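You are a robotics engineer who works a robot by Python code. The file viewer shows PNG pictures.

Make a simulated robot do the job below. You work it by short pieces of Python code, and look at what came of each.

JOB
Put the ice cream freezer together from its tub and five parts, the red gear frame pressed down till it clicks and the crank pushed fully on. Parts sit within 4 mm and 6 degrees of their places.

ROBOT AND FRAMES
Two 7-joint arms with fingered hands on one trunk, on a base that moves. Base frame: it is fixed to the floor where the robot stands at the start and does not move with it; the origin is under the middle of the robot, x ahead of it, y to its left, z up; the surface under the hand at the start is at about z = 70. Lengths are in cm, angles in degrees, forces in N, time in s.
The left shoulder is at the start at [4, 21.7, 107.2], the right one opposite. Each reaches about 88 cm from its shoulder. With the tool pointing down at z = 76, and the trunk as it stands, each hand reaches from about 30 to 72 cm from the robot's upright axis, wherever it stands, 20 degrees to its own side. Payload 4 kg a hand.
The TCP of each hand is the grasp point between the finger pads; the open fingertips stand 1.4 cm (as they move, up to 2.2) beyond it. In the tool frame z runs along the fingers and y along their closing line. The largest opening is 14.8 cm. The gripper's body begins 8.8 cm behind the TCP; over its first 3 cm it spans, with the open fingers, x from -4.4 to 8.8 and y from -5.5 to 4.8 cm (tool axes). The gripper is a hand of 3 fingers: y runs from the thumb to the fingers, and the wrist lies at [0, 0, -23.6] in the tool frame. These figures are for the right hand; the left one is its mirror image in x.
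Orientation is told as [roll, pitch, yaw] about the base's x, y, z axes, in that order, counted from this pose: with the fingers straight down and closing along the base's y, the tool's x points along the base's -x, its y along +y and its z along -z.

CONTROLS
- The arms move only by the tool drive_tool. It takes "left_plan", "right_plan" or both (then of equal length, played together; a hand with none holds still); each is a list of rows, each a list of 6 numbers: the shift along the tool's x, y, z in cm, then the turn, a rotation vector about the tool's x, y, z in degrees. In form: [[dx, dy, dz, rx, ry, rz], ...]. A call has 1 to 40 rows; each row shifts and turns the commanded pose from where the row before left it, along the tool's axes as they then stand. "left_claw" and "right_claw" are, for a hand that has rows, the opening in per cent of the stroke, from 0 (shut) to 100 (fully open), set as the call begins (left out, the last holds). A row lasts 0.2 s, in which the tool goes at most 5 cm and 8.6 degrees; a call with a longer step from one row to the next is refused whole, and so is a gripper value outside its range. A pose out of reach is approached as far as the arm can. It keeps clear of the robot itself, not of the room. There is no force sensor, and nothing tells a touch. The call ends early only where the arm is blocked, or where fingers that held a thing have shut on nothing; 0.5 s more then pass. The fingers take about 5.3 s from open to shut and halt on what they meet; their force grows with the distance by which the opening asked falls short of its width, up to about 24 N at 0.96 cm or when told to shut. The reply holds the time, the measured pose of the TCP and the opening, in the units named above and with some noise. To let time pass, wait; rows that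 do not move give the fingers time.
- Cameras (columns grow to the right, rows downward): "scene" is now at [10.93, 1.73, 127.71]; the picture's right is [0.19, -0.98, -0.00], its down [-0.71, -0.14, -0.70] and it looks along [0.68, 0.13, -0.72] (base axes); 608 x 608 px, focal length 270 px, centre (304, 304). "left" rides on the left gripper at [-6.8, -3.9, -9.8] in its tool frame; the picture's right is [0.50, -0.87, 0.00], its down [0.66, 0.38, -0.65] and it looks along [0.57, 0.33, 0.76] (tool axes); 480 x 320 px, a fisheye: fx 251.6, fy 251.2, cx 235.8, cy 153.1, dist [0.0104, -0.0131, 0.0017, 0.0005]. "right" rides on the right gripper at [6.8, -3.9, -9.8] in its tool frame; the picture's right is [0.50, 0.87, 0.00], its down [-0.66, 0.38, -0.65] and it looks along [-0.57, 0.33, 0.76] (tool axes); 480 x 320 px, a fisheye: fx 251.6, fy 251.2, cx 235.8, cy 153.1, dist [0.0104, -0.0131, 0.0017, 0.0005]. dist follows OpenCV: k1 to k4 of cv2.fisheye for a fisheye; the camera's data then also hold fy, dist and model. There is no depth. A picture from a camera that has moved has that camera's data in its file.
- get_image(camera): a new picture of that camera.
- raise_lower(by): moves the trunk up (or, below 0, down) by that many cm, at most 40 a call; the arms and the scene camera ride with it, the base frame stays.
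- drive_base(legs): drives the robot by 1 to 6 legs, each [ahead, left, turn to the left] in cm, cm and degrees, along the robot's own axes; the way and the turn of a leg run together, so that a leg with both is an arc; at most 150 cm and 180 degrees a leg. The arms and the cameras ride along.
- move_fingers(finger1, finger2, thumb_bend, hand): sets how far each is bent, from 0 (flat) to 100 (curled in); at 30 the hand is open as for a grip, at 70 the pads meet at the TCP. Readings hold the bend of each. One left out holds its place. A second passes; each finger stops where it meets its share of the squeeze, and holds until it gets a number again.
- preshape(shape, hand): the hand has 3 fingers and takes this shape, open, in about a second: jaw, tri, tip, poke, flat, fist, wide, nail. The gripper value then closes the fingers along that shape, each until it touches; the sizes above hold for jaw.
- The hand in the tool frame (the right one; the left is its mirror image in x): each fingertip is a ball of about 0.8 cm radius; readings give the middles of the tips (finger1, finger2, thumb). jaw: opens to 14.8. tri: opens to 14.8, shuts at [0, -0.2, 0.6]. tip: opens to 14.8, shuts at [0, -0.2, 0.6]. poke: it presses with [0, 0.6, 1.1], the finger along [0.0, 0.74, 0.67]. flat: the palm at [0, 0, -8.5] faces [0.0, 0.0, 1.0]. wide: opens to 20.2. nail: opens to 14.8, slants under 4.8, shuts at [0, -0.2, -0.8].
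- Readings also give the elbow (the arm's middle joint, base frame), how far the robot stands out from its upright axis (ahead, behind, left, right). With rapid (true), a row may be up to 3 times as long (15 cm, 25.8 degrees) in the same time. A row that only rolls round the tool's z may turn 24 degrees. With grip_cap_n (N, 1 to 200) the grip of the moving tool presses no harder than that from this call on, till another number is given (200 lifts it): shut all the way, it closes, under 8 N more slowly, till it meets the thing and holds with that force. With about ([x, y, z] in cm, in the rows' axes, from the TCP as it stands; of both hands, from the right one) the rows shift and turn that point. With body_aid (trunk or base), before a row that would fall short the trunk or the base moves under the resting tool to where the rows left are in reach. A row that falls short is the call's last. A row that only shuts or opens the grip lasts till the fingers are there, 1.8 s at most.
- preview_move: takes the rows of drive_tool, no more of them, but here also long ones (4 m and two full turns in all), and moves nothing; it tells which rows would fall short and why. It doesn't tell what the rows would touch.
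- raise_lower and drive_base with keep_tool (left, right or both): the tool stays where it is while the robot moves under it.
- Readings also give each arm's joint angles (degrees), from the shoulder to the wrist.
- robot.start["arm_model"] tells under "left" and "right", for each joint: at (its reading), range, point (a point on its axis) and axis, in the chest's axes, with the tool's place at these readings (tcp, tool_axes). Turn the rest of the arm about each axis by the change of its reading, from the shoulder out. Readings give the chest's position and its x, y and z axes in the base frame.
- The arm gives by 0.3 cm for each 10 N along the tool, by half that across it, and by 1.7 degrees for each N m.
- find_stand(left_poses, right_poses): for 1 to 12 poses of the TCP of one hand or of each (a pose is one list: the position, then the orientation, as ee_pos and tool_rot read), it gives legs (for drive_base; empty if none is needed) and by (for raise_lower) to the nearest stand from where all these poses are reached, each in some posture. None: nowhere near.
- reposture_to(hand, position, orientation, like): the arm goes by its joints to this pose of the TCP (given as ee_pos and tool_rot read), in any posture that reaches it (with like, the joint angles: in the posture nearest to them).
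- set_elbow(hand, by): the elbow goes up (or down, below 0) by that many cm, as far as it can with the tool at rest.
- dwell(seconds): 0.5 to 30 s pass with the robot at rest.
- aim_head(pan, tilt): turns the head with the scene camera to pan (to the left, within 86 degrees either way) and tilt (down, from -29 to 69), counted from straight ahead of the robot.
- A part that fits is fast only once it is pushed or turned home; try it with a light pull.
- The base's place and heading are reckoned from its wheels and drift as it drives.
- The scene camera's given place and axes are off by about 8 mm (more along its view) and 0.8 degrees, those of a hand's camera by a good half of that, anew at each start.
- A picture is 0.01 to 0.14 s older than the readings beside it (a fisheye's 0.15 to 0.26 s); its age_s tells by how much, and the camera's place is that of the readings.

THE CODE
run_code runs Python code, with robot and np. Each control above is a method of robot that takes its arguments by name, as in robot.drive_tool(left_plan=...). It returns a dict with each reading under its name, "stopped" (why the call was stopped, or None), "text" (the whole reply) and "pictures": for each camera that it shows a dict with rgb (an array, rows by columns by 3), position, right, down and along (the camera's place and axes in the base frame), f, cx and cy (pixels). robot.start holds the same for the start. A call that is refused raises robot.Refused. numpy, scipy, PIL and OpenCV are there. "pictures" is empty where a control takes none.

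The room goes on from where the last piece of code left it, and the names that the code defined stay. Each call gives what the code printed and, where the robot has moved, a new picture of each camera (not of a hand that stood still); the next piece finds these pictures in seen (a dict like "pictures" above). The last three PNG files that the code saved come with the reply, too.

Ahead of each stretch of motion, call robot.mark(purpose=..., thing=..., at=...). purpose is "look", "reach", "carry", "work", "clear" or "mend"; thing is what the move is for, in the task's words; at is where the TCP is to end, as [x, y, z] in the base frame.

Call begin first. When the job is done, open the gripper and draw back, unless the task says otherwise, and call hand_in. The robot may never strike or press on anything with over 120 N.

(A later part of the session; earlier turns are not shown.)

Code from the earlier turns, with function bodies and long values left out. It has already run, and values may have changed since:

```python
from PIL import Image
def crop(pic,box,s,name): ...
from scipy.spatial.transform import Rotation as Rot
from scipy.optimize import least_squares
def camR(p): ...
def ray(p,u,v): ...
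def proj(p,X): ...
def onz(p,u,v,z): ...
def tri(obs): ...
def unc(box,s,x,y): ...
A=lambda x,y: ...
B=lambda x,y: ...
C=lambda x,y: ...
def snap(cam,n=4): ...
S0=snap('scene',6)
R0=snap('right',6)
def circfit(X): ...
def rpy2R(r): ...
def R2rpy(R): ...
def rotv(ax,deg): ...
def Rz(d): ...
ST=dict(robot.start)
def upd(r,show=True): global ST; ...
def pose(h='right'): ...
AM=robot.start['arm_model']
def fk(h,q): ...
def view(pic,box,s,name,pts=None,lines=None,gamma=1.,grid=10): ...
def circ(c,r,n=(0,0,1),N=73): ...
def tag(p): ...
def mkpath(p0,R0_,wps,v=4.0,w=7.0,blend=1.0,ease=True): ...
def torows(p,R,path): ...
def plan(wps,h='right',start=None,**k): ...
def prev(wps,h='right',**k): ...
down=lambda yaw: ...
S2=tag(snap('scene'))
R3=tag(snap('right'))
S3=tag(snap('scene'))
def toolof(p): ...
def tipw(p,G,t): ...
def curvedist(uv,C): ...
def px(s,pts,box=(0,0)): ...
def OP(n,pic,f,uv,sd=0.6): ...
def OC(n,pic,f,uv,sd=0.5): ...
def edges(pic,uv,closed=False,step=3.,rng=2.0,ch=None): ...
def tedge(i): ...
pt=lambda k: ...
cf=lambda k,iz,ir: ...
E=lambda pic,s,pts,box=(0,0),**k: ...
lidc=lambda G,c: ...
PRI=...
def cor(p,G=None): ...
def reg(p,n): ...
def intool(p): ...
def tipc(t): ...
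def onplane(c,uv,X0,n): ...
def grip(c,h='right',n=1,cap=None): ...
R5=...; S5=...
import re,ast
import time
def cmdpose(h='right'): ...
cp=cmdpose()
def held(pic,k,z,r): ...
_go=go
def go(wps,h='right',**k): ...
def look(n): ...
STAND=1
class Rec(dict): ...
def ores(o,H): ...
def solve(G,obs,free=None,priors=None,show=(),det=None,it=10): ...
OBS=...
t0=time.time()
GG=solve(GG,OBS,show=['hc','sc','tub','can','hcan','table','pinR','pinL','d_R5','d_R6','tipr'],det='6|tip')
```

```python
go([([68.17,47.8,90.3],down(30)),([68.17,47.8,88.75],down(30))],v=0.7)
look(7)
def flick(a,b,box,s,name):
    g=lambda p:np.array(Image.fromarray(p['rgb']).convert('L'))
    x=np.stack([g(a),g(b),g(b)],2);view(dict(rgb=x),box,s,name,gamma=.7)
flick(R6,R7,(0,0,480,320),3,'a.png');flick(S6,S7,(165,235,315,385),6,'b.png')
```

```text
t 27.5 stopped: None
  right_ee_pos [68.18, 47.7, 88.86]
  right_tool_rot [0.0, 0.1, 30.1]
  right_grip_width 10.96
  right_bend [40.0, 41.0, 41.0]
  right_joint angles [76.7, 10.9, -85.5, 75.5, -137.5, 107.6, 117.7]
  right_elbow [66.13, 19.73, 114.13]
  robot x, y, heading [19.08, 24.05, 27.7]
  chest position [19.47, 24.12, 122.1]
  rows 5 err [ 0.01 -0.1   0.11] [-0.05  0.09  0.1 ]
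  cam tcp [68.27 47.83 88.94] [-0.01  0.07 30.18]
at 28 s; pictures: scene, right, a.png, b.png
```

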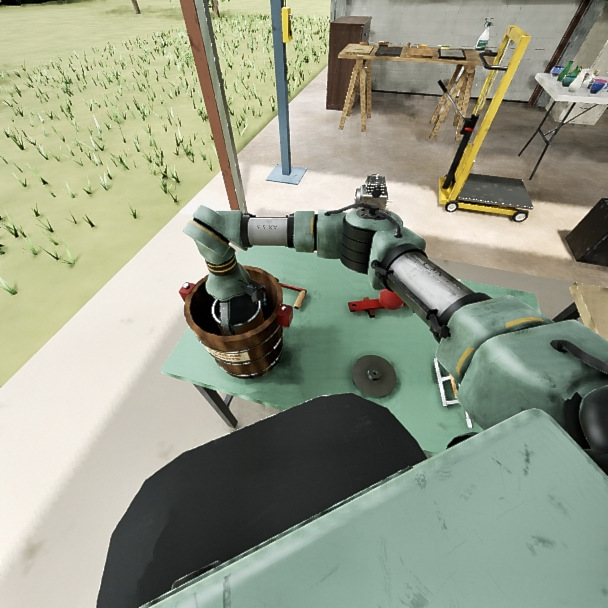

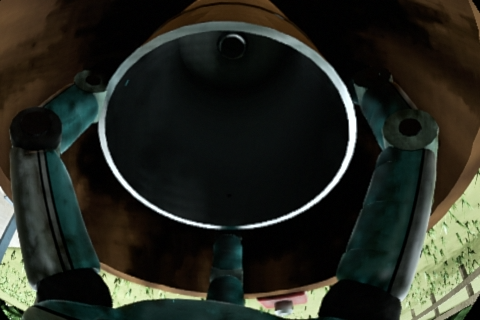

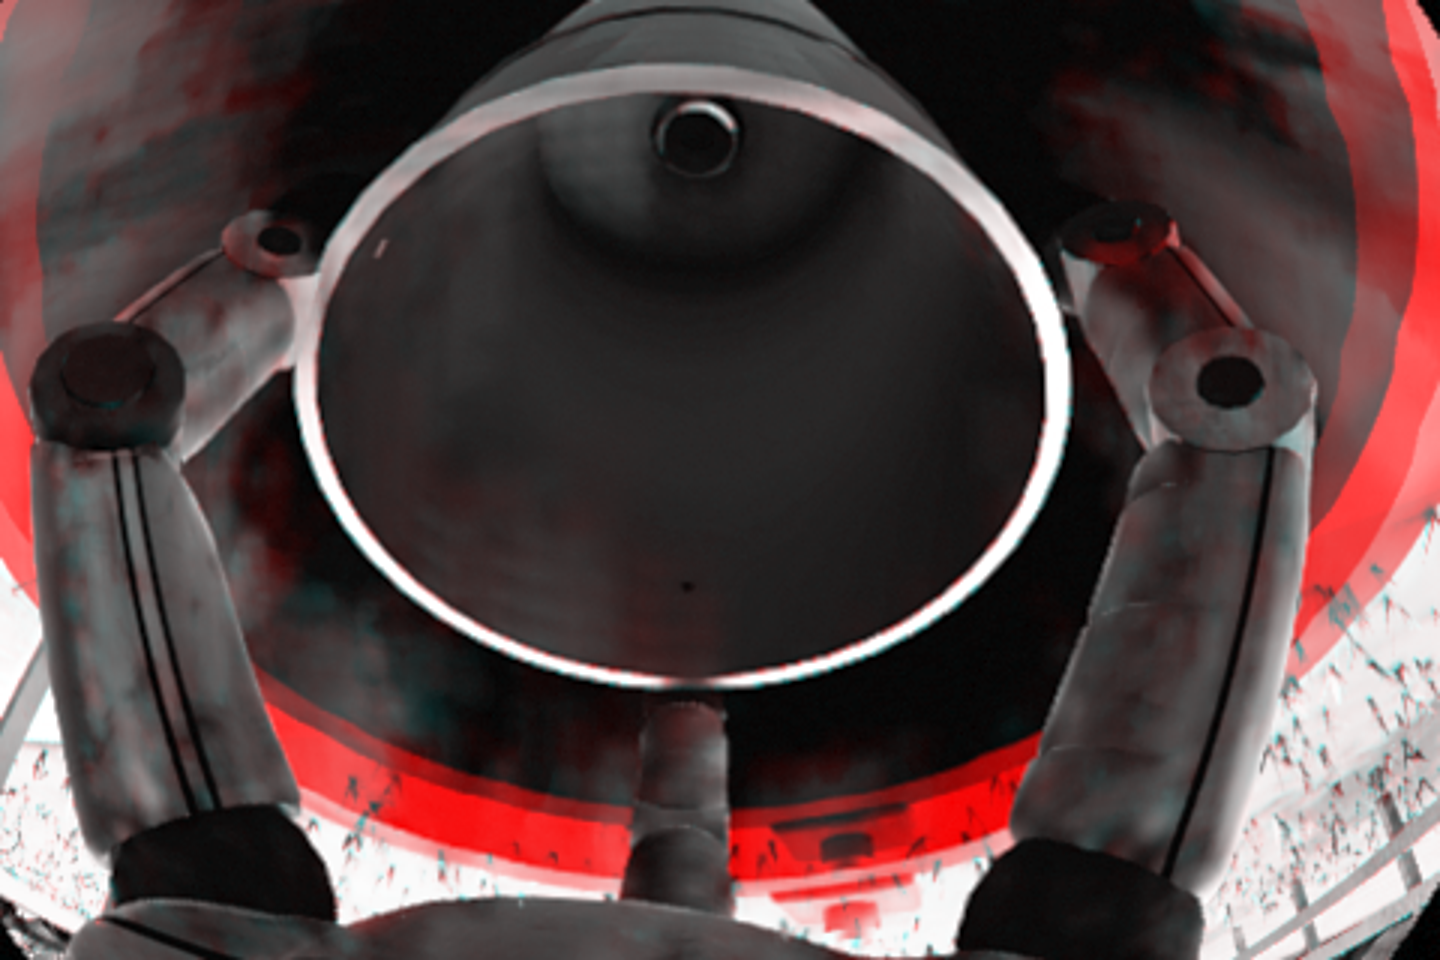

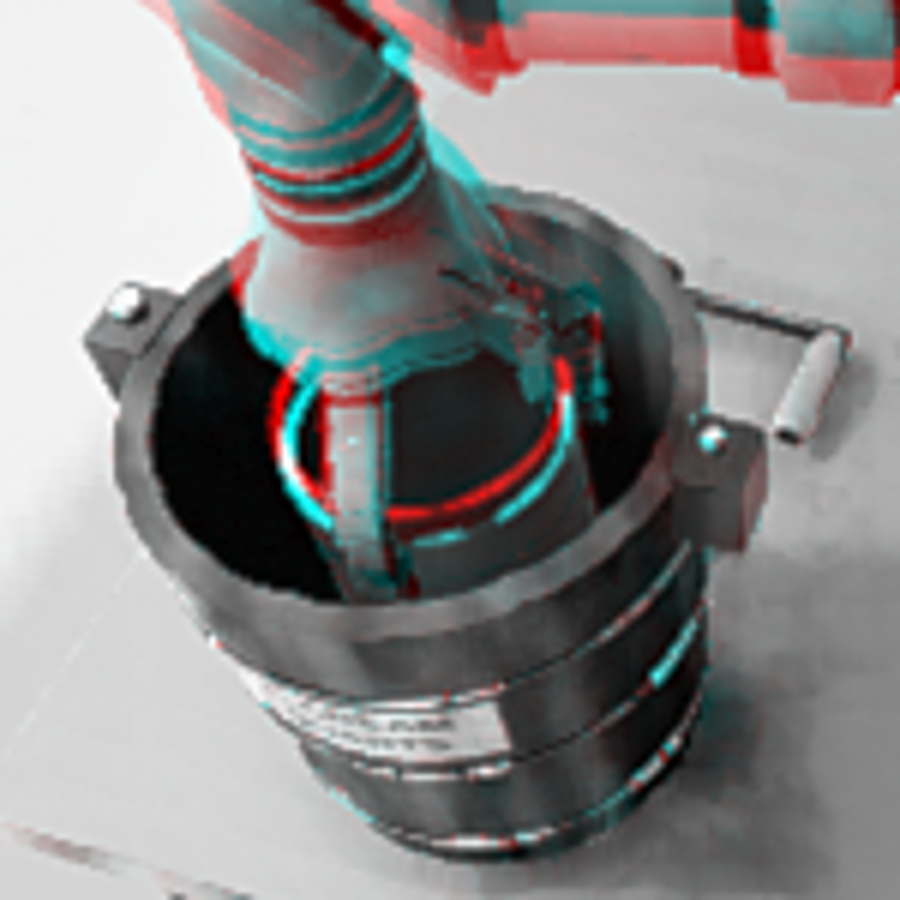

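```python
go([([68.17,47.8,88.35],down(30))],v=0.4)
look(8)
flick(R7,R8,(0,0,480,320),3,'a.png')
```

```text
t 28.0 stopped: None
  right_ee_pos [68.17, 47.69, 88.81]
  right_tool_rot [0.0, 0.0, 30.0]
  right_grip_width 10.95
  right_bend [40.0, 41.0, 41.0]
  right_joint angles [76.6, 10.8, -85.4, 75.4, -137.6, 107.4, 117.7]
  right_elbow [66.17, 19.56, 114.05]
  robot x, y, heading [19.08, 24.05, 27.7]
  chest position [19.4, 23.93, 122.23]
  rows 1 err [ 0.   -0.11  0.46] [0. 0. 0.]
  cam tcp [68.36 47.66 88.84] [ 0.03 -0.07 30.12]
at 28 s; pictures: scene, a.png
```

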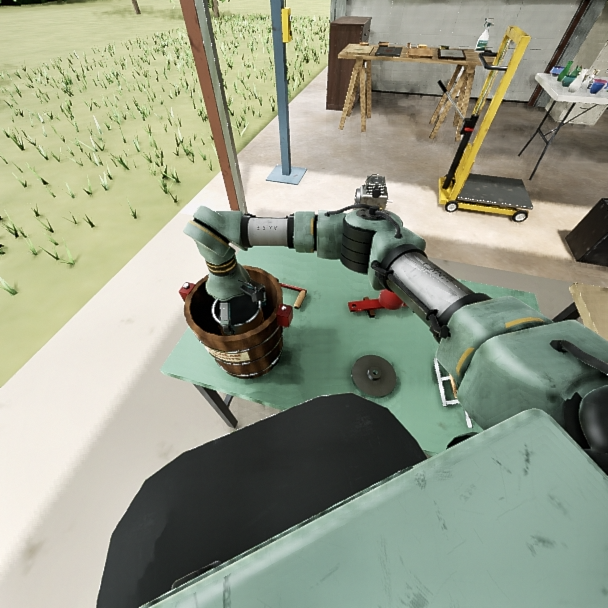

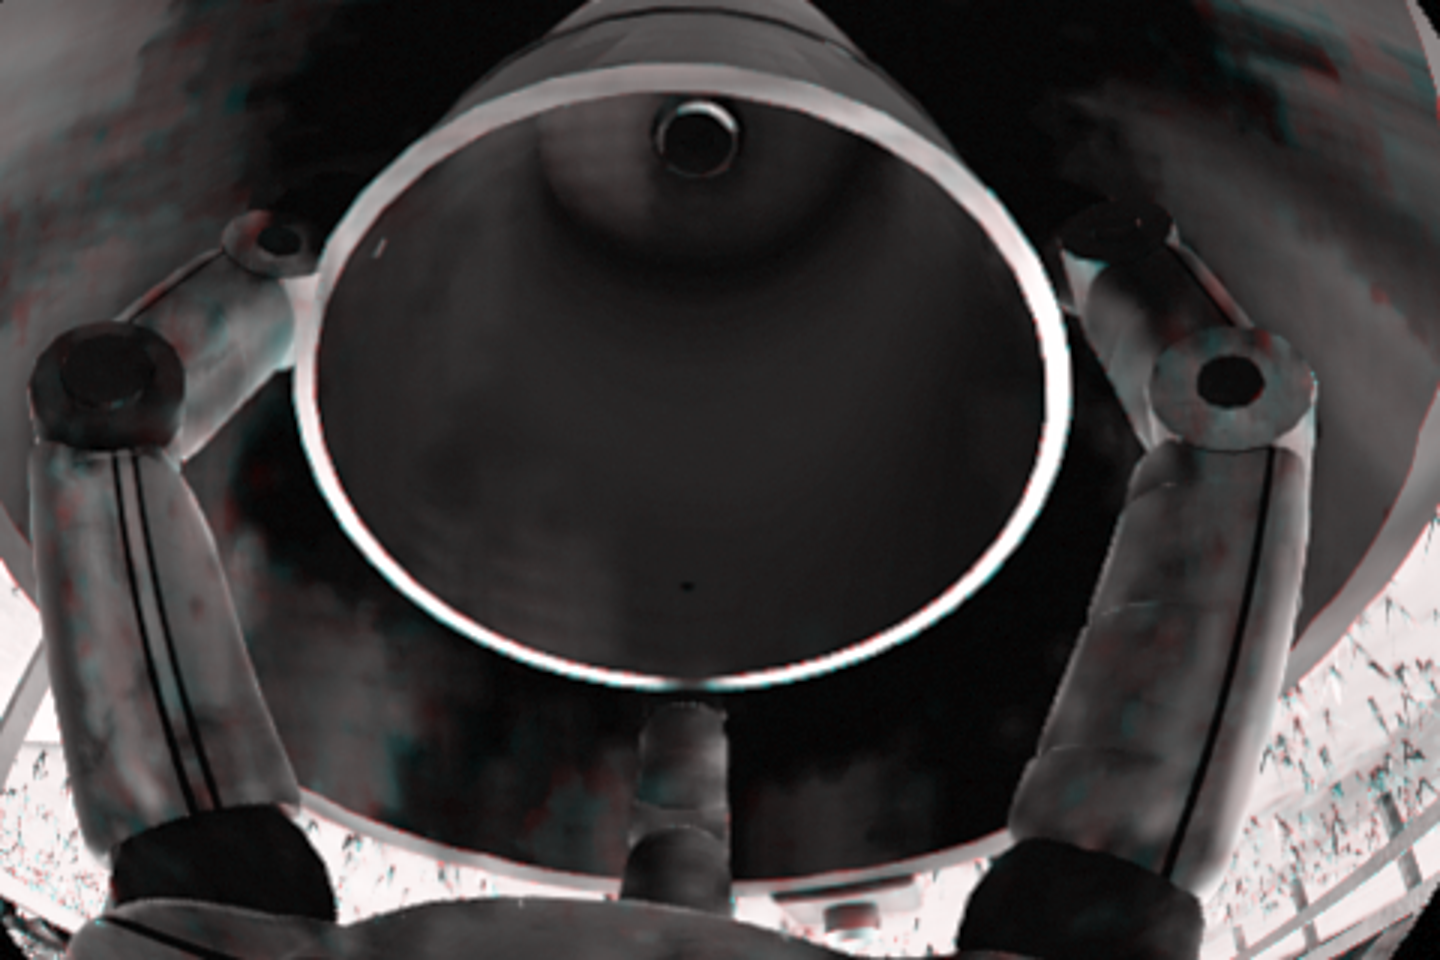

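```python
cS0,cR0,cR3,cS2=cor(S0),cor(R0),cor(R3),cor(S2)
D3=lambda x,y:unc((235,95),8,x,y)
H2=lambda x,y:unc((0,0),2,x,y)
for n,ob in [('top',[(cS0,*B(508,738)),(cR0,*C(308,52)),(cR3,*D3(982,543)),(cS2,*H2(940,853))]),
 ('bot',[(cS0,*B(505,432)),(cR0,*C(186,352)),(cR3,*D3(122,368))]),
 ('wood up near',[(cS0,*B(450,590)),(cR0,*C(304,188)),(cR3,*D3(745,700))]),('wood up far',[(cS0,*B(455,402)),(cR0,*C(224,385)),(cR3,*D3(138,575))]),
 ('white up near',[(cS0,*B(594,608)),(cR0,*C(188,142)),(cS2,*H2(972,798))]),('white up far',[(cS0,*B(580,418)),(cR0,*C(127,340)),(cS2,*H2(942,699))]),
 ('white low near',[(cS0,*B(428,672)),(cR0,*C(338,153)),(cS2,*H2(888,811))]),('wood low near',[(cS0,*B(557,692)),(cR0,*C(231,103)),(cR3,*D3(812,288))])]:
    print(n,*tri(ob))
view(R0,(90,5,185,140),8,'a.png');view(S3,(420,335,500,435),10,'b.png');view(S0,(360,280,425,365),12,'c.png')
```

```text
top [ 50.17 -10.15  73.91] [0.16, 0.09, 0.38, 0.18]
bot [ 71.09 -10.26  74.5 ] [0.13, 0.03, 0.15]
wood up near [55.86 -6.85 77.15] [0.23, 0.03, 0.23]
wood up far [70.02 -6.99 77.08] [0.07, 0.14, 0.12]
white up near [ 55.82 -13.39  77.73] [0.1, 0.06, 0.11]
white up far [ 68.99 -13.46  78.08] [0.09, 0.11, 0.04]
white low near [55.95 -6.63 70.64] [0.18, 0.15, 0.04]
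wood low near [ 55.86 -13.6   70.57] [0.25, 0.07, 0.2]
at 28 s; pictures: a.png, b.png, c.png
```

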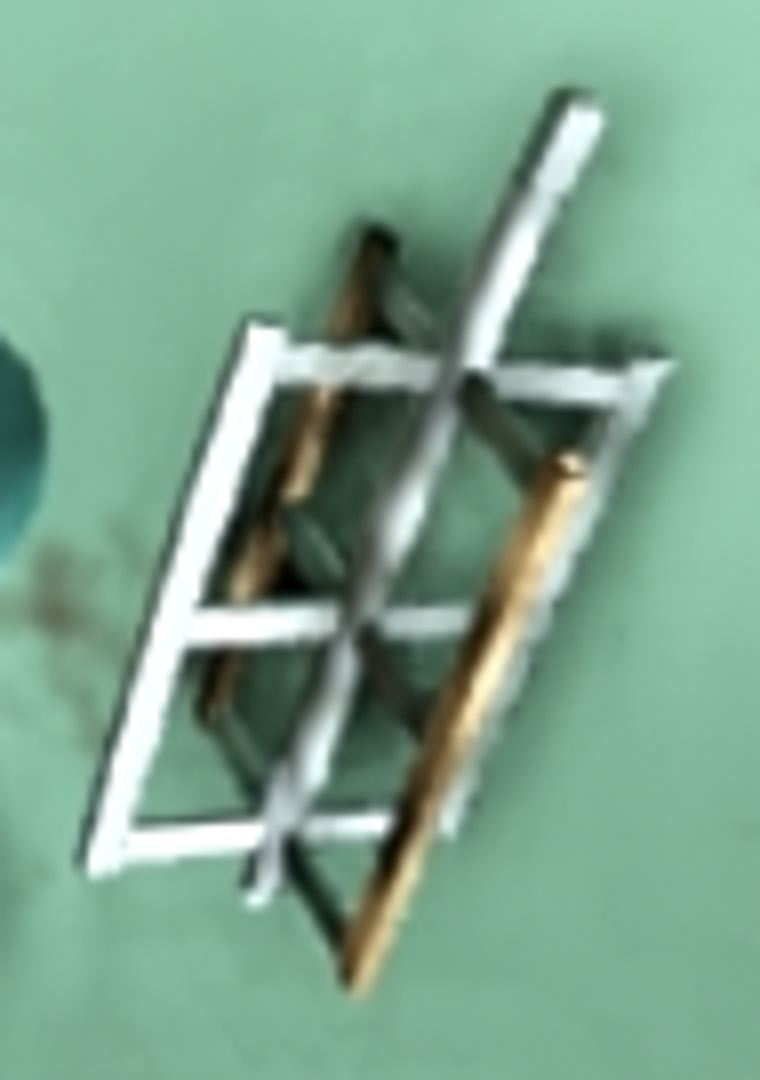

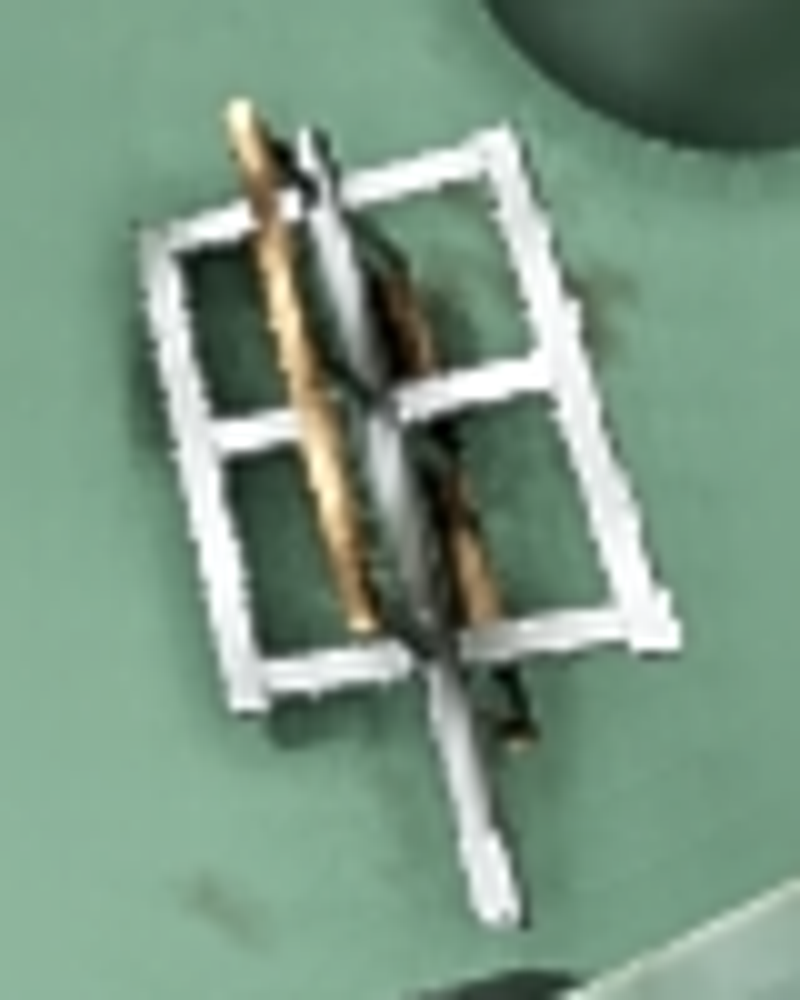

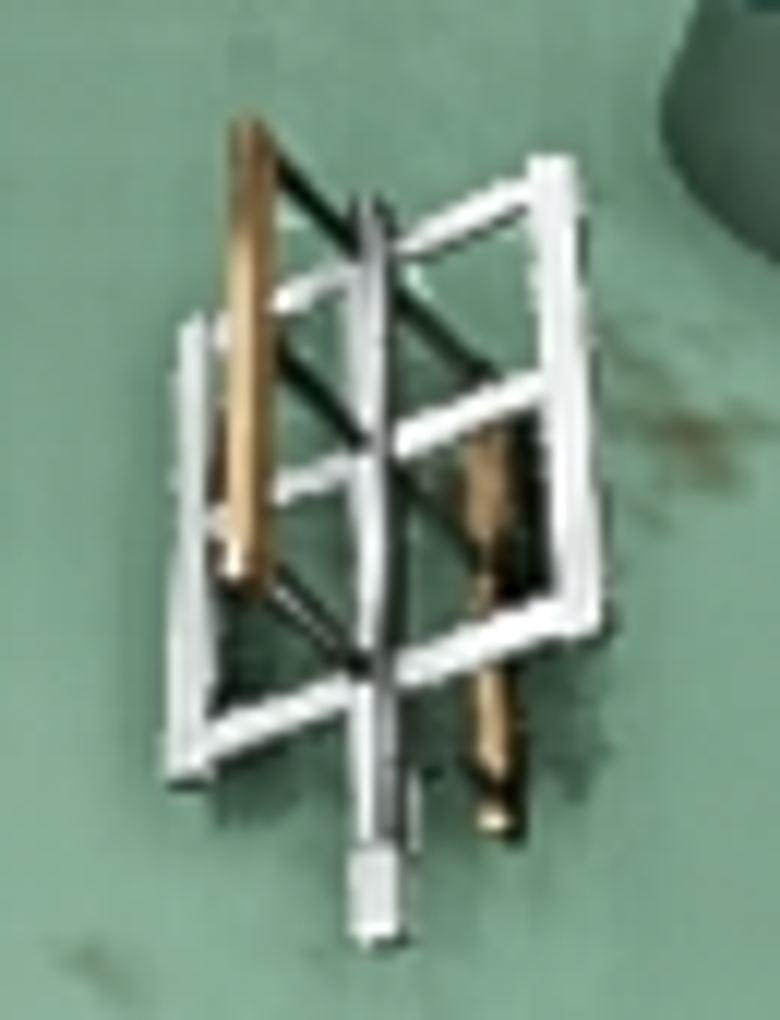

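```python
robot.mark(purpose='clear',thing='can',at=[68.2,47.8,101])
go([([68.17,47.8,88.8],down(30))],v=0.15,claw=87,ease=False)
go([([68.17,47.8,101],down(30))])
look(9)
GG['can2']=np.array([68.24,47.75,90.45,68.24,47.75])
can2=lambda i:(lambda G,c:circ(G['can2'][:3],G['can'][i]))
view(cor(R9),(0,0,480,320),3,'a.png',lines=[cf('tub',2,3)(GG,0),cf('tub',2,4)(GG,0),can2(4)(GG,0)],pts=[GG['pinR'],GG['pinL'],[68.24,47.75,74.4]],gamma=.8)
tilt=lambda a:rotv([0,1,0],-a)@down(90)
W=[([66,25,101],down(48)),([59,-8,88],down(80)),([50,-13,80.5],tilt(35)),([46.5,-10.2,75.2],tilt(75))]
pa=mkpath(*pose(),W)
print([round(float(np.linalg.norm(p-23.6*R[:,2]-[32.6,6.5,122])),1) for p,R in pa])
r=prev(W)
```

```text
t 29.3 stopped: None
  right_ee_pos [68.29, 47.64, 88.79]
  right_tool_rot [-0.1, 0.1, 30.1]
  right_grip_width 12.91
  right_bend [35.0, 36.0, 35.0]
  right_joint angles [76.6, 10.8, -85.6, 75.5, -137.6, 107.5, 117.7]
  right_elbow [66.17, 19.56, 114.05]
  robot x, y, heading [19.08, 24.05, 27.7]
  chest position [19.45, 24.15, 122.18]
  rows 4 err [ 0.12 -0.16 -0.01] [-0.14  0.04  0.1 ]
t 30.7 stopped: None
  right_ee_pos [68.05, 47.56, 101.07]
  right_tool_rot [-0.1, 0.1, 30.1]
  right_grip_width 12.9
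  right_bend [35.0, 36.0, 35.0]
  right_joint angles [89.6, 11.7, -84.1, 78.6, -131.3, 117.7, 114.9]
  right_elbow [67.06, 19.99, 122.03]
  robot x, y, heading [19.08, 24.05, 27.7]
  chest position [19.44, 24.14, 122.18]
  rows 5 err [-0.12 -0.24  0.07] [-0.14  0.04  0.1 ]
  cam tcp [ 68.16  47.7  101.  ] [-0.18  0.12 30.22]
[52.8, 49.7, 46.7, 43.9, 41.2, 38.8, 36.5, 34.3, 32.5, 31.1, 30.1, 29.6, 29.7, 30.2, 30.9, 30.1, 28.2, 27.1, 27.1, 28.2, 30.0, 31.9, 34.2, 36.9, 39.9, 43.2, 44.9]
27 rows: right hand would fall short: row 19, 20, 21, 22, 23, 24, 25, 26, 27 (row 19: joint 4, 5 at its end (1 is at the shoulder); short by 2.1 cm and 6.0 degrees; another posture of the arm reaches the last pose; with body_aid the robot looks for a place from which the rows are in reach)
right fingertips at the last pose, as now bent (base frame): [[46.2, -16.1, 71.2], [46.2, -3.7, 71.3], [49.0, -9.9, 81.8]]
at 31 s; pictures: scene, right, a.png
```

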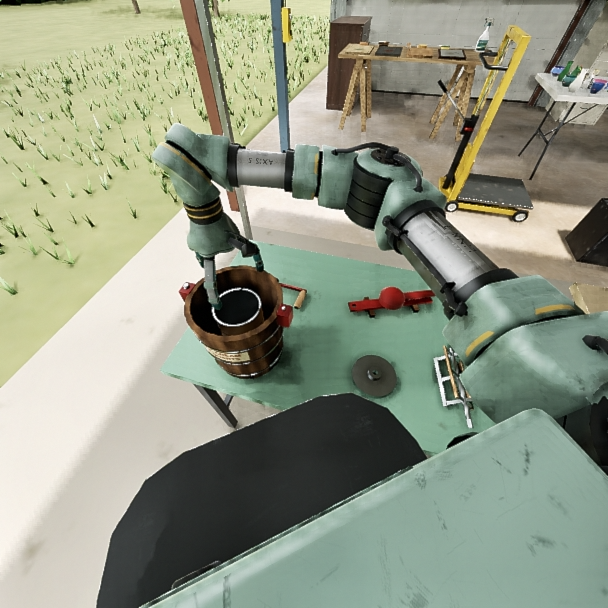

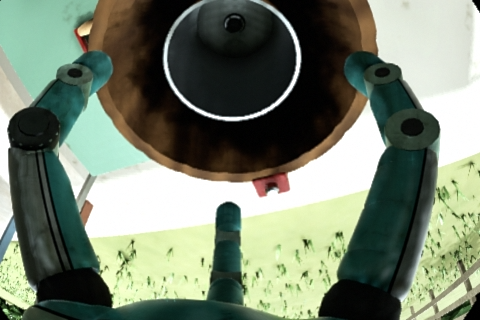

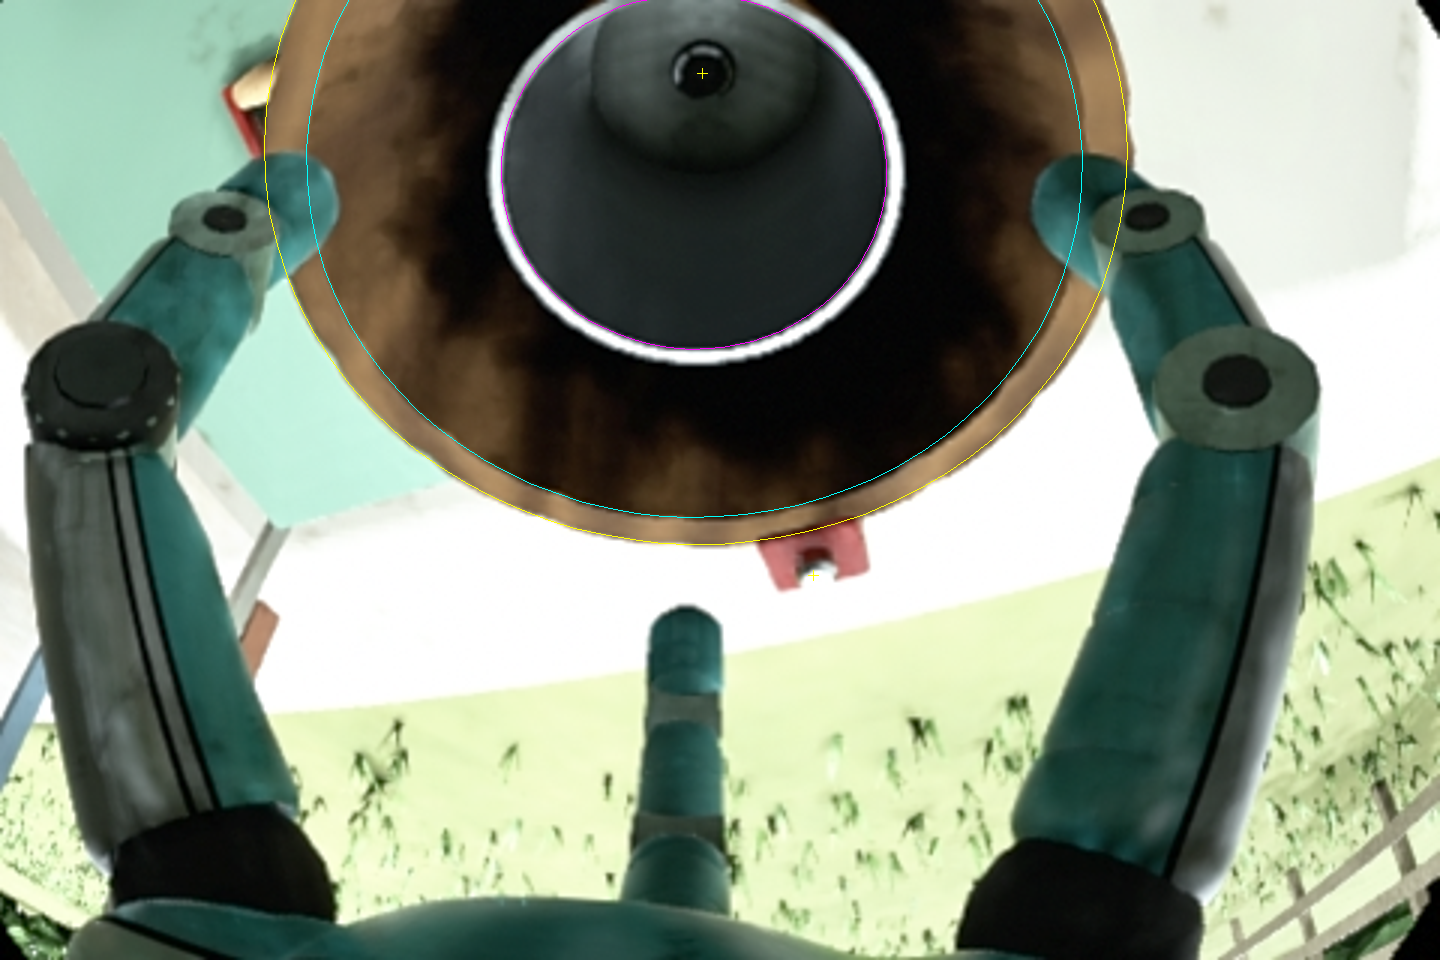

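```python
def chest():return np.array(ST['chest position']),np.array(ST['chest axes']).T
def fkw(q,h='right',ch=None):
    c,Rc=ch or chest();p,R,pts=fk(h,q);return c+Rc@p,Rc@R,c+pts@Rc.T
print(fkw(ST['right_joint angles'])[0],fkw(ST['right_joint angles'])[2][3])
def ik(p,R,q0,h='right',ch=None,elb=None,lim=True,wq=0.002):
    lo,hi=np.array(AM[h]['range']).T
    if not lim:lo=lo-200;hi=hi+200
    q0=np.clip(np.array(q0,float),lo+.01,hi-.01)
    def f(q):
        a,b,pts=fkw(q,h,ch)
        r=np.r_[a-p,np.degrees(Rot.from_matrix(b@R.T).as_rotvec())*.5,(q-q0)*wq]
        return r if elb is None else np.r_[r,(pts[3]-elb)*0.03]
    r=least_squares(f,q0,bounds=(lo,hi));return r.x,np.linalg.norm(r.fun[:6]),fkw(r.x,h,ch)[2][3]
q=np.array(ST['right_joint angles'])
for p,R in pa[1::2]+[pa[-1]]:
    q,e,el=ik(p,R,q,lim=False);print(p,q.round(0),round(e,2),el.round(0))
print()
for e_ in ([60,-5,100],[50,-20,100],[35,-25,105],[20,-25,105],[5,-15,105],[0,0,100]):
    q,e,el=ik(*pa[-1],q,elb=np.array(e_),lim=False,wq=1e-4);print(q.round(0),round(e,2),el.round(0))
```

```text
[ 67.95  47.55 101.23] [ 67.14  19.75 122.16]
[ 67.52  41.67 101.05] [  89.   21.  -84.   92. -131.  118.  114.] 0.0 [ 69.  14. 122.]
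[ 66.8   33.83 101.03] [  89.   33.  -84.  107. -129.  118.  111.] 0.0 [ 70.   6. 122.]
[ 66.03  26.02 100.81] [  89.   46.  -84.  119. -127.  117.  105.] 0.0 [ 69.  -2. 122.]
[64.66 18.71 98.52] [  86.   58.  -85.  129. -128.  113.   98.] 0.0 [ 66.  -9. 121.]
[63.14 11.51 95.69] [  83.   71.  -88.  136. -129.  107.   87.] 0.0 [ 61. -16. 120.]
[61.61  4.32 92.85] [  79.   85.  -92.  139. -131.   99.   74.] 0.0 [ 55. -22. 121.]
[60.09 -2.87 90.02] [  75.   98.  -97.  137. -131.   87.   59.] 0.0 [ 48. -27. 122.]
[57.97 -8.39 87.18] [  71.  107. -105.  138. -137.   73.   53.] 0.0 [ 42. -29. 124.]
[ 54.61 -10.44  84.34] [  80.  117. -130.  144. -167.   63.   64.] 0.0 [ 36. -30. 123.]
[ 51.23 -12.28  81.51] [  94.  136. -151.  141. -191.   52.   59.] 0.0 [ 23. -28. 118.]
[ 49.22 -12.37  79.31] [ 102.  156. -158.  133. -204.   32.   58.] 0.0 [ 12. -22. 113.]
[ 48.01 -11.41  77.48] [ 112.  177. -153.  122. -208.    5.   57.] 0.0 [  5. -11. 106.]
[ 46.8  -10.44  75.66] [ 123.  192. -144.  108. -198.  -27.   52.] 0.0 [  4.  -2. 101.]
[ 46.5 -10.2  75.2] [ 125.  194. -142.  103. -195.  -34.   51.] 0.0 [ 5. -0. 99.]

[ 197.  187.  -29.  103. -202. -180.  166.] 0.03 [38. 13. 86.]
[ 197.  187.  -29.  103. -202. -180.  166.] 0.03 [38. 13. 86.]
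[ 197.  187.  -29.  103. -202. -180.  166.] 0.03 [38. 13. 86.]
[ 196.  187.  -29.  103. -202. -180.  166.] 0.04 [38. 13. 86.]
[ 115.  171. -169.  103.   35. -318.  152.] 0.0 [  8. -13. 104.]
[ 125.  193. -142.  103.  -30. -326.  212.] 0.0 [  5.  -1. 100.]
at 31 s; pictures: none, as the robot has not moved
```

```python
rng=np.random.default_rng(0)
def allik(p,R,ch=None,n=40,h='right'):
    lo,hi=np.array(AM[h]['range']).T;out=[]
    for i in range(n):
        q,e,el=ik(np.array(p,float),R,rng.uniform(lo,hi),h=h,ch=ch,wq=1e-4)
        if e<.1:out.append((q,el))
    out.sort(key=lambda a:(np.sign(a[0][5]),a[0][2]))
    for q,el in out:print(q.round(0),el.round(0))
def chestat(x,y,hd,z):return np.array([x,y,z])+Rz(hd)@[.35,-.1,0],Rz(hd)
allik([49,-10.2,74.5],tilt(75),n=30)
print()
allik([49,-10.2,74.5],tilt(75),ch=chestat(19.1,24,-20,122),n=30)
```

```text
[-53.  47. -36. 103. -61. -95. -10.] [ 27. -25. 104.]
[ -63.   19.    2.  103. -103.  -51.  -16.] [ 13. -18. 104.]
[ -58.   -3.   26.  103. -161.  -29.   20.] [  7.  -7. 100.]
[ -57.   -3.   27.  103. -164.  -29.   22.] [  7.  -6. 100.]
[ 170.  123.   78.  103.   -2. -154.   34.] [ 43. -21. 100.]
[ 168.  122.   81.  103.   -6. -150.   30.] [ 42. -22. 101.]
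[ 155.  122.   99.  103.  -25. -134.   15.] [ 39. -23. 102.]
[   1.  -23.  119.  103.  119. -107.  116.] [27. 17. 87.]
[ 131.  130.  137.  103.  -55. -102.   -7.] [ 30. -25. 104.]
[  13.  -14.  137.  103.  124. -134.  128.] [35. 16. 87.]
[125. 135. 147. 103. -63. -92. -11.] [ 26. -25. 104.]
[  -5.   57. -109.  103.   41.  164.   76.] [ 44. -20. 100.]
[  -5.   57. -109.  103.   41.  164.   76.] [ 44. -20. 100.]
[-54.  46. -34. 103.  62.  93. 114.] [ 27. -25. 104.]
[ -38.  -23.   61.  103.  -75.   49. -121.] [ 9.  8. 94.]
[ -38.  -23.   61.  103.  -75.   49. -121.] [ 9.  8. 94.]
[   1.  -23.  119.  103. -129.  107. -132.] [27. 17. 87.]
[130. 131. 138. 103.  61. 101. 110.] [ 29. -25. 104.]
[  15.  -12.  142.  103. -164.  142. -158.] [37. 15. 87.]
[125. 135. 147. 103.  61.  92. 114.] [ 26. -25. 104.]

[  55.   40. -147.  105.  -27. -104.   -8.] [ 29. -26. 103.]
[  36.   51. -115.  105.  -47.  -78.  -29.] [ 19. -28. 101.]
[  32.   52. -110.  105.  -50.  -75.  -31.] [ 18. -28. 101.]
[  29.   53. -104.  105.  -52.  -71.  -33.] [ 17. -27. 100.]
[ 23.  54. -95. 105. -56. -66. -37.] [ 15. -27. 100.]
[ 14.  54. -83. 105. -60. -58. -41.] [ 12. -26.  99.]
[ -24.   27.  -15.  105. -112.   -1.  -50.] [ 0. -9. 91.]
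[-22.  -6.  22. 105.  91. -49. 109.] [ 6.  8. 87.]
[-10. -23.  47. 105.  92. -80. 110.] [16. 15. 88.]
[170. 134. 134. 105. -74. -33. -55.] [  5. -20.  95.]
[170. 134. 134. 105. -74. -33. -55.] [  5. -20.  95.]
[  39.   51. -119.  105.   88.   81.  107.] [ 20. -28. 101.]
[  26.   53. -100.  105.   89.   69.  107.] [ 16. -27. 100.]
[ 17.  54. -87. 105.  89.  61. 107.] [ 13. -26.  99.]
[ 14.  54. -83. 105.  89.  58. 107.] [ 12. -26.  99.]
[  1.  51. -64. 105.  89.  46. 108.] [  8. -24.  97.]
[-24.  27. -14. 105.  26.   0. 172.] [ 0. -9. 91.]
[ -24.   27.  -14.  105.  -18.    0. -143.] [ 0. -9. 91.]
[ -24.   27.  -14.  105.  -18.    0. -143.] [ 0. -9. 91.]
[170. 134. 134. 105.  89.  33. 108.] [  5. -20.  95.]
[167. 136. 139. 105.  89.  29. 108.] [  4. -19.  94.]
at 31 s; pictures: none, as the robot has not moved
```

```python
def pivot_wps(g,n=8,lift=1.5,end=90,tl0=75):
    c=np.array([70.0,g[1],70.]);W=[]
    for i in range(1,n+1):
        a=end*i/n;R=tilt(tl0*(1-a/90));X=c+rotv([0,1,0],a)@(np.array(g)-c)+[0,0,lift*(i/n)+2.5*(i/n)**3]
        W.append((X-0.6*R[:,2],R))
    return W
for hd in (0,-10):
    ch=chestat(19.1,24,hd,122.1);q0=np.array(ST['right_joint angles'])
    q1,e,el=ik(np.array([44,-11,85.]),tilt(72),[20,54,-90,110,-50,-66,-37],ch=ch,elb=np.array([15,-30,105]))
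    print('hd',hd,q1.round(0),e,el)
    for s in np.linspace(0,1,9):
        p,R,pts=fkw(q0+(q1-q0)*s,ch=ch);print('   ',p.round(0),R[:,2],pts[3].round(0))
    q=q1
    for p,R in [(np.array([46.5,-10.2,74.2]),tilt(75)),(np.array([52.4,-10.2,74.2]),tilt(75))]+pivot_wps([53,-10.2,74])+[(np.array([74,5,118.]),down(50))]:
        q,e,el=ik(p,R,q,ch=ch);print(p.round(0),q.round(0),round(e,2),el.round(0))
```

```text
hd 0 [-39.  72. -47. 132. -56. -81. -37.] 0.009196224400223567 [ 16.17 -31.75 110.17]
    [ 73.  22. 101.] [ 0. -0. -1.] [ 60.  -2. 122.]
    [71. 25. 91.] [-0.06  0.33 -0.94] [ 57.  -7. 113.]
    [67. 27. 85.] [-0.06  0.64 -0.77] [ 52. -12. 104.]
    [63. 26. 82.] [ 0.07  0.84 -0.53] [ 45. -16.  99.]
    [60. 23. 81.] [ 0.31  0.89 -0.34] [ 37. -20.  96.]
    [58. 16. 80.] [ 0.59  0.77 -0.24] [ 29. -24.  97.]
    [54.  7. 80.] [ 0.8   0.54 -0.24] [ 22. -27. 100.]
    [49. -3. 82.] [ 0.92  0.26 -0.28] [ 18. -30. 105.]
    [ 44. -11.  85.] [ 0.95 -0.   -0.31] [ 16. -32. 110.]
[ 46. -10.  74.] [-26.  56. -53. 107. -67. -72. -30.] 0.0 [ 15. -27. 101.]
[ 52. -10.  74.] [-18.  55. -52. 106. -63. -65. -36.] 0.0 [ 18. -27. 100.]
[ 54. -10.  78.] [-14.  64. -53. 121. -41. -64. -51.] 0.0 [ 20. -30. 104.]
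[ 55. -10.  81.] [ -6.  71. -53. 131. -15. -66. -65.] 0.0 [ 23. -31. 107.]
[ 58. -10.  84.] [  6.  74. -53. 136.  14. -69. -78.] 0.0 [ 26. -32. 110.]
[ 60. -10.  86.] [ 21.  73. -52. 135.  44. -76. -90.] 0.0 [ 30. -32. 111.]
[ 64. -10.  88.] [ 35.  68. -52. 128.  70. -88. -97.] 0.0 [ 34. -31. 110.]
[ 67. -10.  90.] [  48.   62.  -54.  117.   89. -100. -101.] 0.0 [ 39. -29. 110.]
[ 71. -10.  91.] [  58.   54.  -58.  101.  103. -111. -104.] 0.0 [ 44. -26. 111.]
[ 74. -10.  92.] [  66.   46.  -62.   82.  114. -121. -107.] 0.0 [ 49. -22. 112.]
[ 74.   5. 118.] [ 113.   30.  -93.   76.  153. -128.  -46.] 0.0 [ 54. -13. 135.]
hd -10 [  3.  74. -84. 132. -50. -78. -41.] 0.0062459776124324596 [ 14.43 -32.12 109.11]
    [ 72.  13. 101.] [ 0. -0. -1.] [ 54.  -9. 122.]
    [71. 14. 93.] [ 0.03  0.26 -0.96] [ 52. -13. 116.]
    [68. 16. 87.] [ 0.07  0.53 -0.84] [ 48. -18. 110.]
    [64. 17. 84.] [ 0.16  0.74 -0.65] [ 42. -21. 105.]
    [61. 16. 84.] [ 0.33  0.83 -0.44] [ 36. -24. 102.]
    [58. 12. 84.] [ 0.56  0.78 -0.29] [ 30. -27. 101.]
    [55.  6. 84.] [ 0.78  0.59 -0.23] [ 23. -29. 102.]
    [50. -3. 84.] [ 0.92  0.31 -0.25] [ 18. -31. 105.]
    [ 44. -11.  85.] [ 0.95 -0.   -0.31] [ 14. -32. 109.]
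[ 46. -10.  74.] [  5.  59. -85. 107. -58. -76. -30.] 0.0 [ 16. -28. 101.]
[ 52. -10.  74.] [ 12.  56. -84. 105. -54. -69. -35.] 0.0 [ 19. -27. 100.]
[ 54. -10.  78.] [ 19.  62. -85. 118. -34. -65. -51.] 0.0 [ 21. -30. 104.]
[ 55. -10.  81.] [ 30.  66. -87. 128.  -9. -65. -67.] 0.0 [ 23. -31. 107.]
[ 58. -10.  84.] [ 44.  66. -87. 132.  19. -68. -79.] 0.0 [ 26. -32. 109.]
[ 60. -10.  86.] [ 57.  63. -87. 129.  46. -73. -89.] 0.0 [ 30. -32. 112.]
[ 64. -10.  88.] [ 67.  58. -87. 121.  69. -79. -97.] 0.0 [ 34. -31. 114.]
[ 67. -10.  90.] [  75.   51.  -87.  109.   89.  -86. -104.] 0.0 [ 39. -29. 116.]
[ 71. -10.  91.] [  79.   43.  -88.   92.  104.  -94. -112.] 0.0 [ 43. -25. 117.]
[ 74. -10.  92.] [  82.   32.  -88.   70.  117. -104. -120.] 0.0 [ 48. -20. 118.]
[ 74.   5. 118.] [ 117.   14. -105.   63.  156. -117.  -64.] 0.0 [ 50. -10. 138.]
at 31 s; pictures: none, as the robot has not moved
```

```python
robot.mark(purpose='reach',thing='dasher',at=[52.4,-10.2,74.2])
upd(robot.drive_base(legs=[[0,0,-38]]))
STAND=2;GG['odo2']=np.zeros(3);PRI['odo2']=(0,np.array([.7,.7,1.]))
look(10)
q0=np.array(ST['right_joint angles'])
q1,e,el=ik(np.array([44,-11,83.]),tilt(72),[5,70,-85,125,-50,-76,-37],elb=np.array([15,-30,105]))
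print(q1,e)
def jpath(qs,n=24):
    qs=np.array(qs,float);t=np.linspace(0,1,n+1)[1:,None]
    from scipy.special import comb
    m=len(qs)-1;Q=sum(comb(m,i)*t**i*(1-t)**(m-i)*qs[i] for i in range(m+1))
    return [fkw(q)[:2] for q in Q]
W=jpath([q0,q1])+[([45.5,-10.2,74.4],tilt(75))]
r=prev(W,blend=0.3)
view(cor(R10),(0,0,480,320),3,'a.png',lines=[cf('lid',2,3)(GG,0)]+[tedge(i)(GG,0) for i in range(3)],pts=[GG['pinR'],GG['fh']])
```

```text
t 32.8 stopped: None
  right_ee_pos [72.28, 12.46, 101.11]
  right_tool_rot [0.0, 0.1, -7.9]
  right_grip_width 12.9
  right_bend [35.0, 36.0, 35.0]
  right_joint angles [89.5, 11.7, -84.1, 78.6, -131.3, 117.7, 114.9]
  right_elbow [54.42, -8.62, 121.99]
  robot x, y, heading [19.24, 23.81, -10.0]
  chest position [19.46, 23.83, 122.0]
  cam tcp [ 72.37  12.4  101.03] [-0.03  0.01 -7.9 ]
[  2.44  71.86 -83.27 128.65 -51.15 -77.46 -39.89] 0.004041436326373819
33 rows: every row is in reach
right fingertips at the last pose, as now bent (base frame): [[45.3, -16.4, 70.5], [45.3, -4.0, 70.6], [48.1, -10.1, 81.1]]
at 33 s; pictures: scene, right, left, a.png
```

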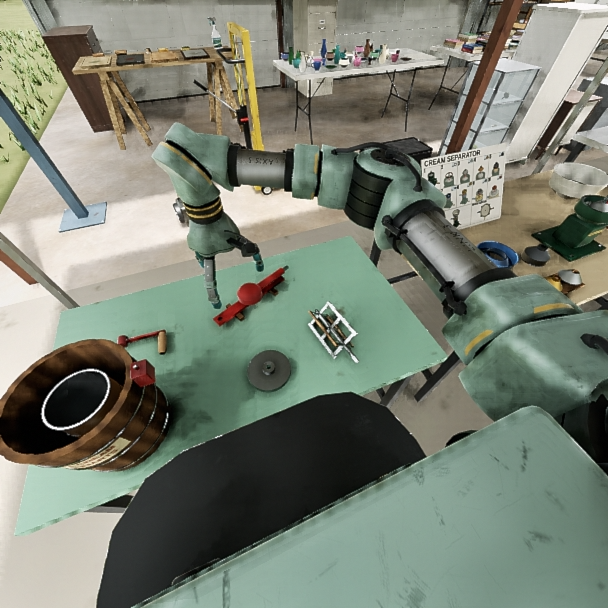

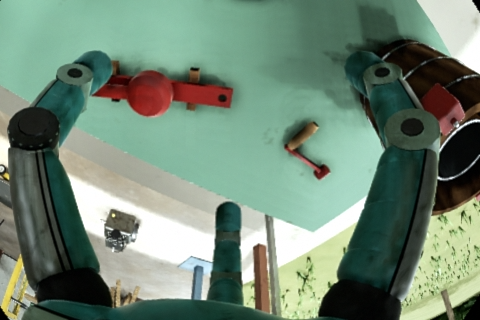

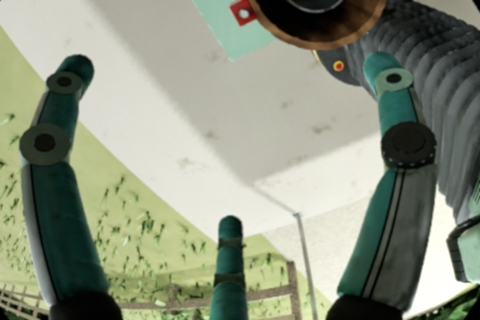

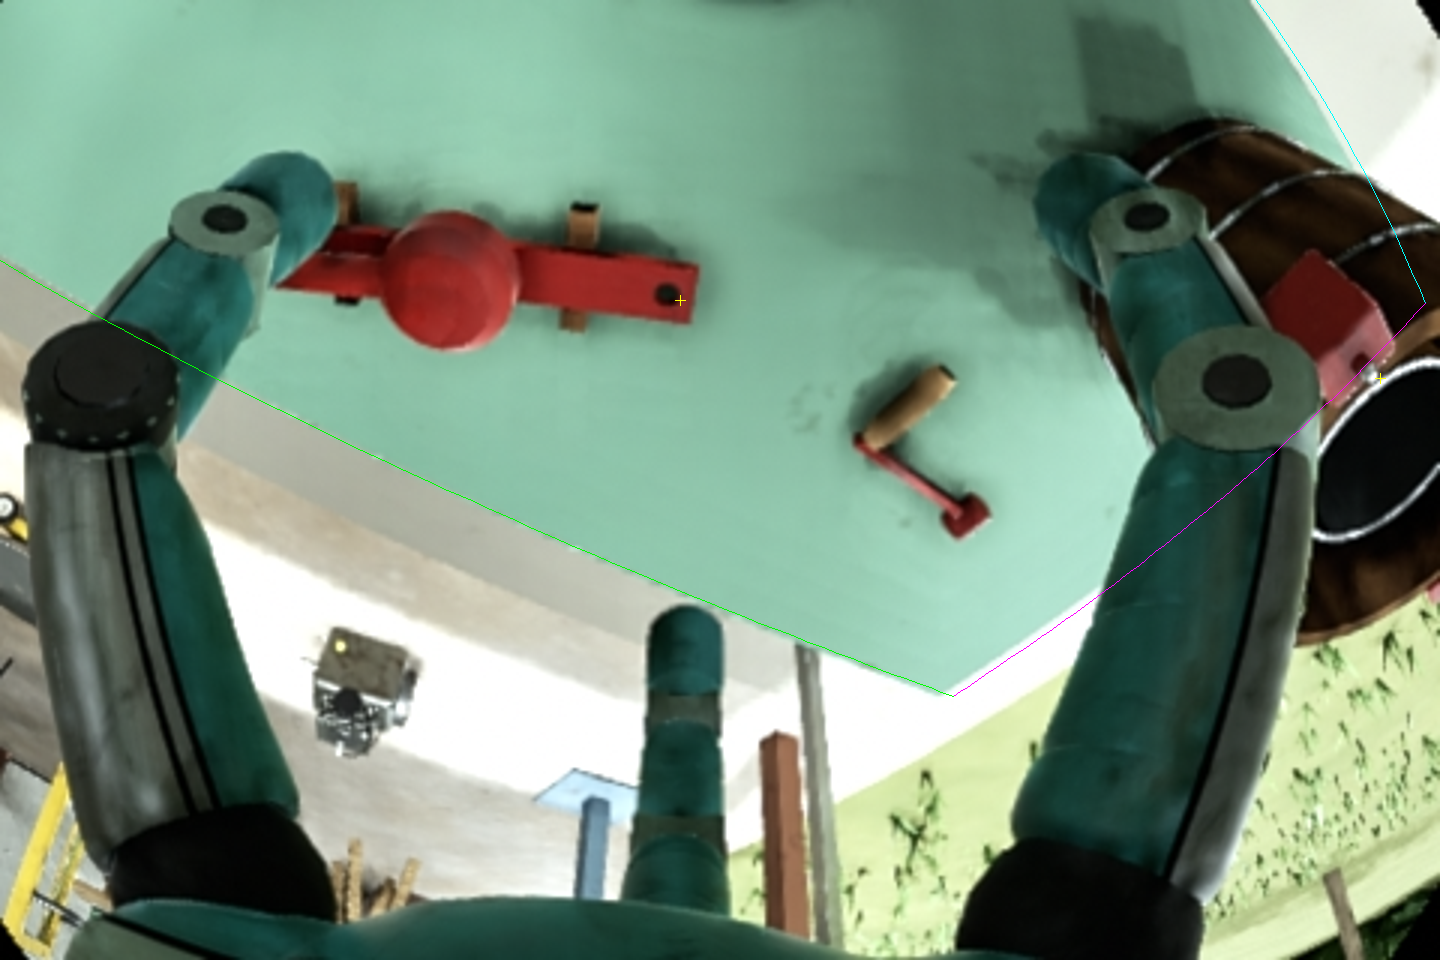

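```python
def auto(pic,X,rng=2.,step=3.):
    uv=proj(cor(pic),X);h,w=pic['rgb'].shape[:2]
    uv=uv[(uv[:,0]>3)&(uv[:,0]<w-4)&(uv[:,1]>3)&(uv[:,1]<h-4)]
    return edges(pic,uv,rng=rng,step=step)
OBS+=[OC('t R10 far',R10,tedge(2),np.r_[E(R10,3,[(5,261),(90,310)]),E(R10,3,[(230,381),(450,487),(700,598),(940,690)])],1),
 OC('t R10 left',R10,tedge(1),E(R10,3,[(955,689),(1025,642),(1095,590)]),1),OP('fh R10',R10,pt('fh'),px(3,[(667,294)])),OP('pinR R10',R10,pt('pinR'),px(3,[(1372,378)]),1),
 OC('t S10 far',S10,tedge(2),np.r_[edges(S10,[(66,309),(195,277)]),edges(S10,[(270,258),(348,238)])],1),OC('t S10 right',S10,tedge(3),edges(S10,[(356,241),(400,296),(444,352)]),1),
 OC('t S10 left',S10,tedge(1),np.r_[edges(S10,[(28,472),(16,528)]),edges(S10,[(60,314),(54,343)])],1),
 OC('tubo R9',R9,cf('tub',2,3),np.r_[E(R9,3,[(296,295),(360,402),(480,495),(620,540),(745,544)]),E(R9,3,[(880,512),(1000,430),(1095,295)]),E(R9,3,[(1128,160),(1122,80),(1100,10)])],.8),
 OP('pinL R9',R9,pt('pinL'),px(3,[(817,577)]),1.5),
 OC('can2i R9',R9,can2(4),E(R9,3,[(600,20),(525,85),(502,175),(545,280),(620,334),(700,349),(790,325),(865,250),(887,165),(850,65),(790,18)])),
 OP('ring R9',R9,lambda G,c:[G['can2'][3],G['can2'][4],G['can2'][2]-G['can'][2]+G['can'][5]],px(3,[(703,71)]))]
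GG=solve(GG,OBS,show=['odo2','can2','tub','hc','sc'],det='10|R9')
def w2b(X,st=None):
    st=st or STAND
    if st==1:return np.array(X,float)
    d=GG['odo%d'%st];return Rz(-d[2])@(np.array(X,float)-[40+d[0],10+d[1],0])+[40,10,0]
def b2w(X,st=None):
    st=st or STAND
    if st==1:return np.array(X,float)
    d=GG['odo%d'%st];return Rz(d[2])@(np.array(X,float)-[40,10,0])+[40+d[0],10+d[1],0]
def dasher_lines(top,a,e1):
    top=np.array(top,float);a=np.array(a,float);e1=np.array(e1,float);e2=np.cross(a,e1)
    L=[np.linspace(top,top+21*a,10)]
    for e,l in ((e1,19.8),(e2,18.9)):
        q=[top+5.65*a+4.75*e,top+l*a+4.75*e,top+l*a-4.75*e,top+5.65*a-4.75*e,top+5.65*a+4.75*e]
        L.append(np.concatenate([np.linspace(q[i],q[i+1],8) for i in range(4)]))
    return L
DL=dasher_lines([50.2,-10.15,73.9],[1,-.004,0],[0,.707,.707])
view(cor(S10),(230,280,380,400),7,'a.png',lines=DL+[cf('lid',2,3)(GG,0)])
print(w2b([50.2,-10.15,73.9]),w2b([70,-10.2,70]))
W=jpath([q0,q1])+[([45.5,-10.2,74.4],tilt(75)),([52.4,-10.2,74.2],tilt(75))]+pivot_wps([53,-10.2,74])+[([74,5,115],down(20))]
r=prev(W,blend=0.3,v=8,w=11)
```

```text
odo2 [0.07 0.21 0.64] +- [0.15 0.2  0.2 ]
can2 [68.26 47.74 90.5  68.19 47.63] +- [0.06 0.08 0.14 0.11 0.13]
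tub [68.22 47.75 93.32 11.46 10.14 72.07  4.55  9.5 ] +- [0.05 0.06 0.11 0.03 0.03 0.28 0.05 1.  ]
hc [ 0.48  0.3   0.42 -0.35  0.01 -0.59] +- [0.02 0.06 0.09 0.07 0.08 0.06]
sc [-1.15 -0.43 -0.29  0.69 -0.06  0.49] +- [0.17 0.16 0.14 0.12 0.13 0.11]
   t R10 far        n=86 mean 0.09 rms 0.43 
   t R10 left       n=18 mean -0.35 rms 0.36 
   fh R10           n=2 mean 0.14 rms 0.14 [0.15 0.13]
   pinR R10         n=2 mean -0.25 rms 0.25 [-0.19 -0.3 ]
   t S10 far        n=54 mean -0.11 rms 0.40 
   t S10 right      n=46 mean -0.08 rms 0.40 
   t S10 left       n=28 mean 0.19 rms 0.42 
   tubo R9          n=95 mean -0.20 rms 0.53 
   pinL R9          n=2 mean -0.11 rms 0.16 [-0.23  0.01]
   can2i R9         n=105 mean 0.00 rms 0.14 
   ring R9          n=2 mean -0.00 rms 0.00 [-0. -0.]
[ 49.9  -10.48  73.9 ] [ 69.7  -10.75  70.  ]
35 rows: every row is in reach
right fingertips at the last pose, as now bent (base frame): [[67.1, 6.5, 114.3], [78.7, 10.6, 114.3], [76.6, -1.7, 114.3]]
at 33 s; pictures: scene, a.png
```

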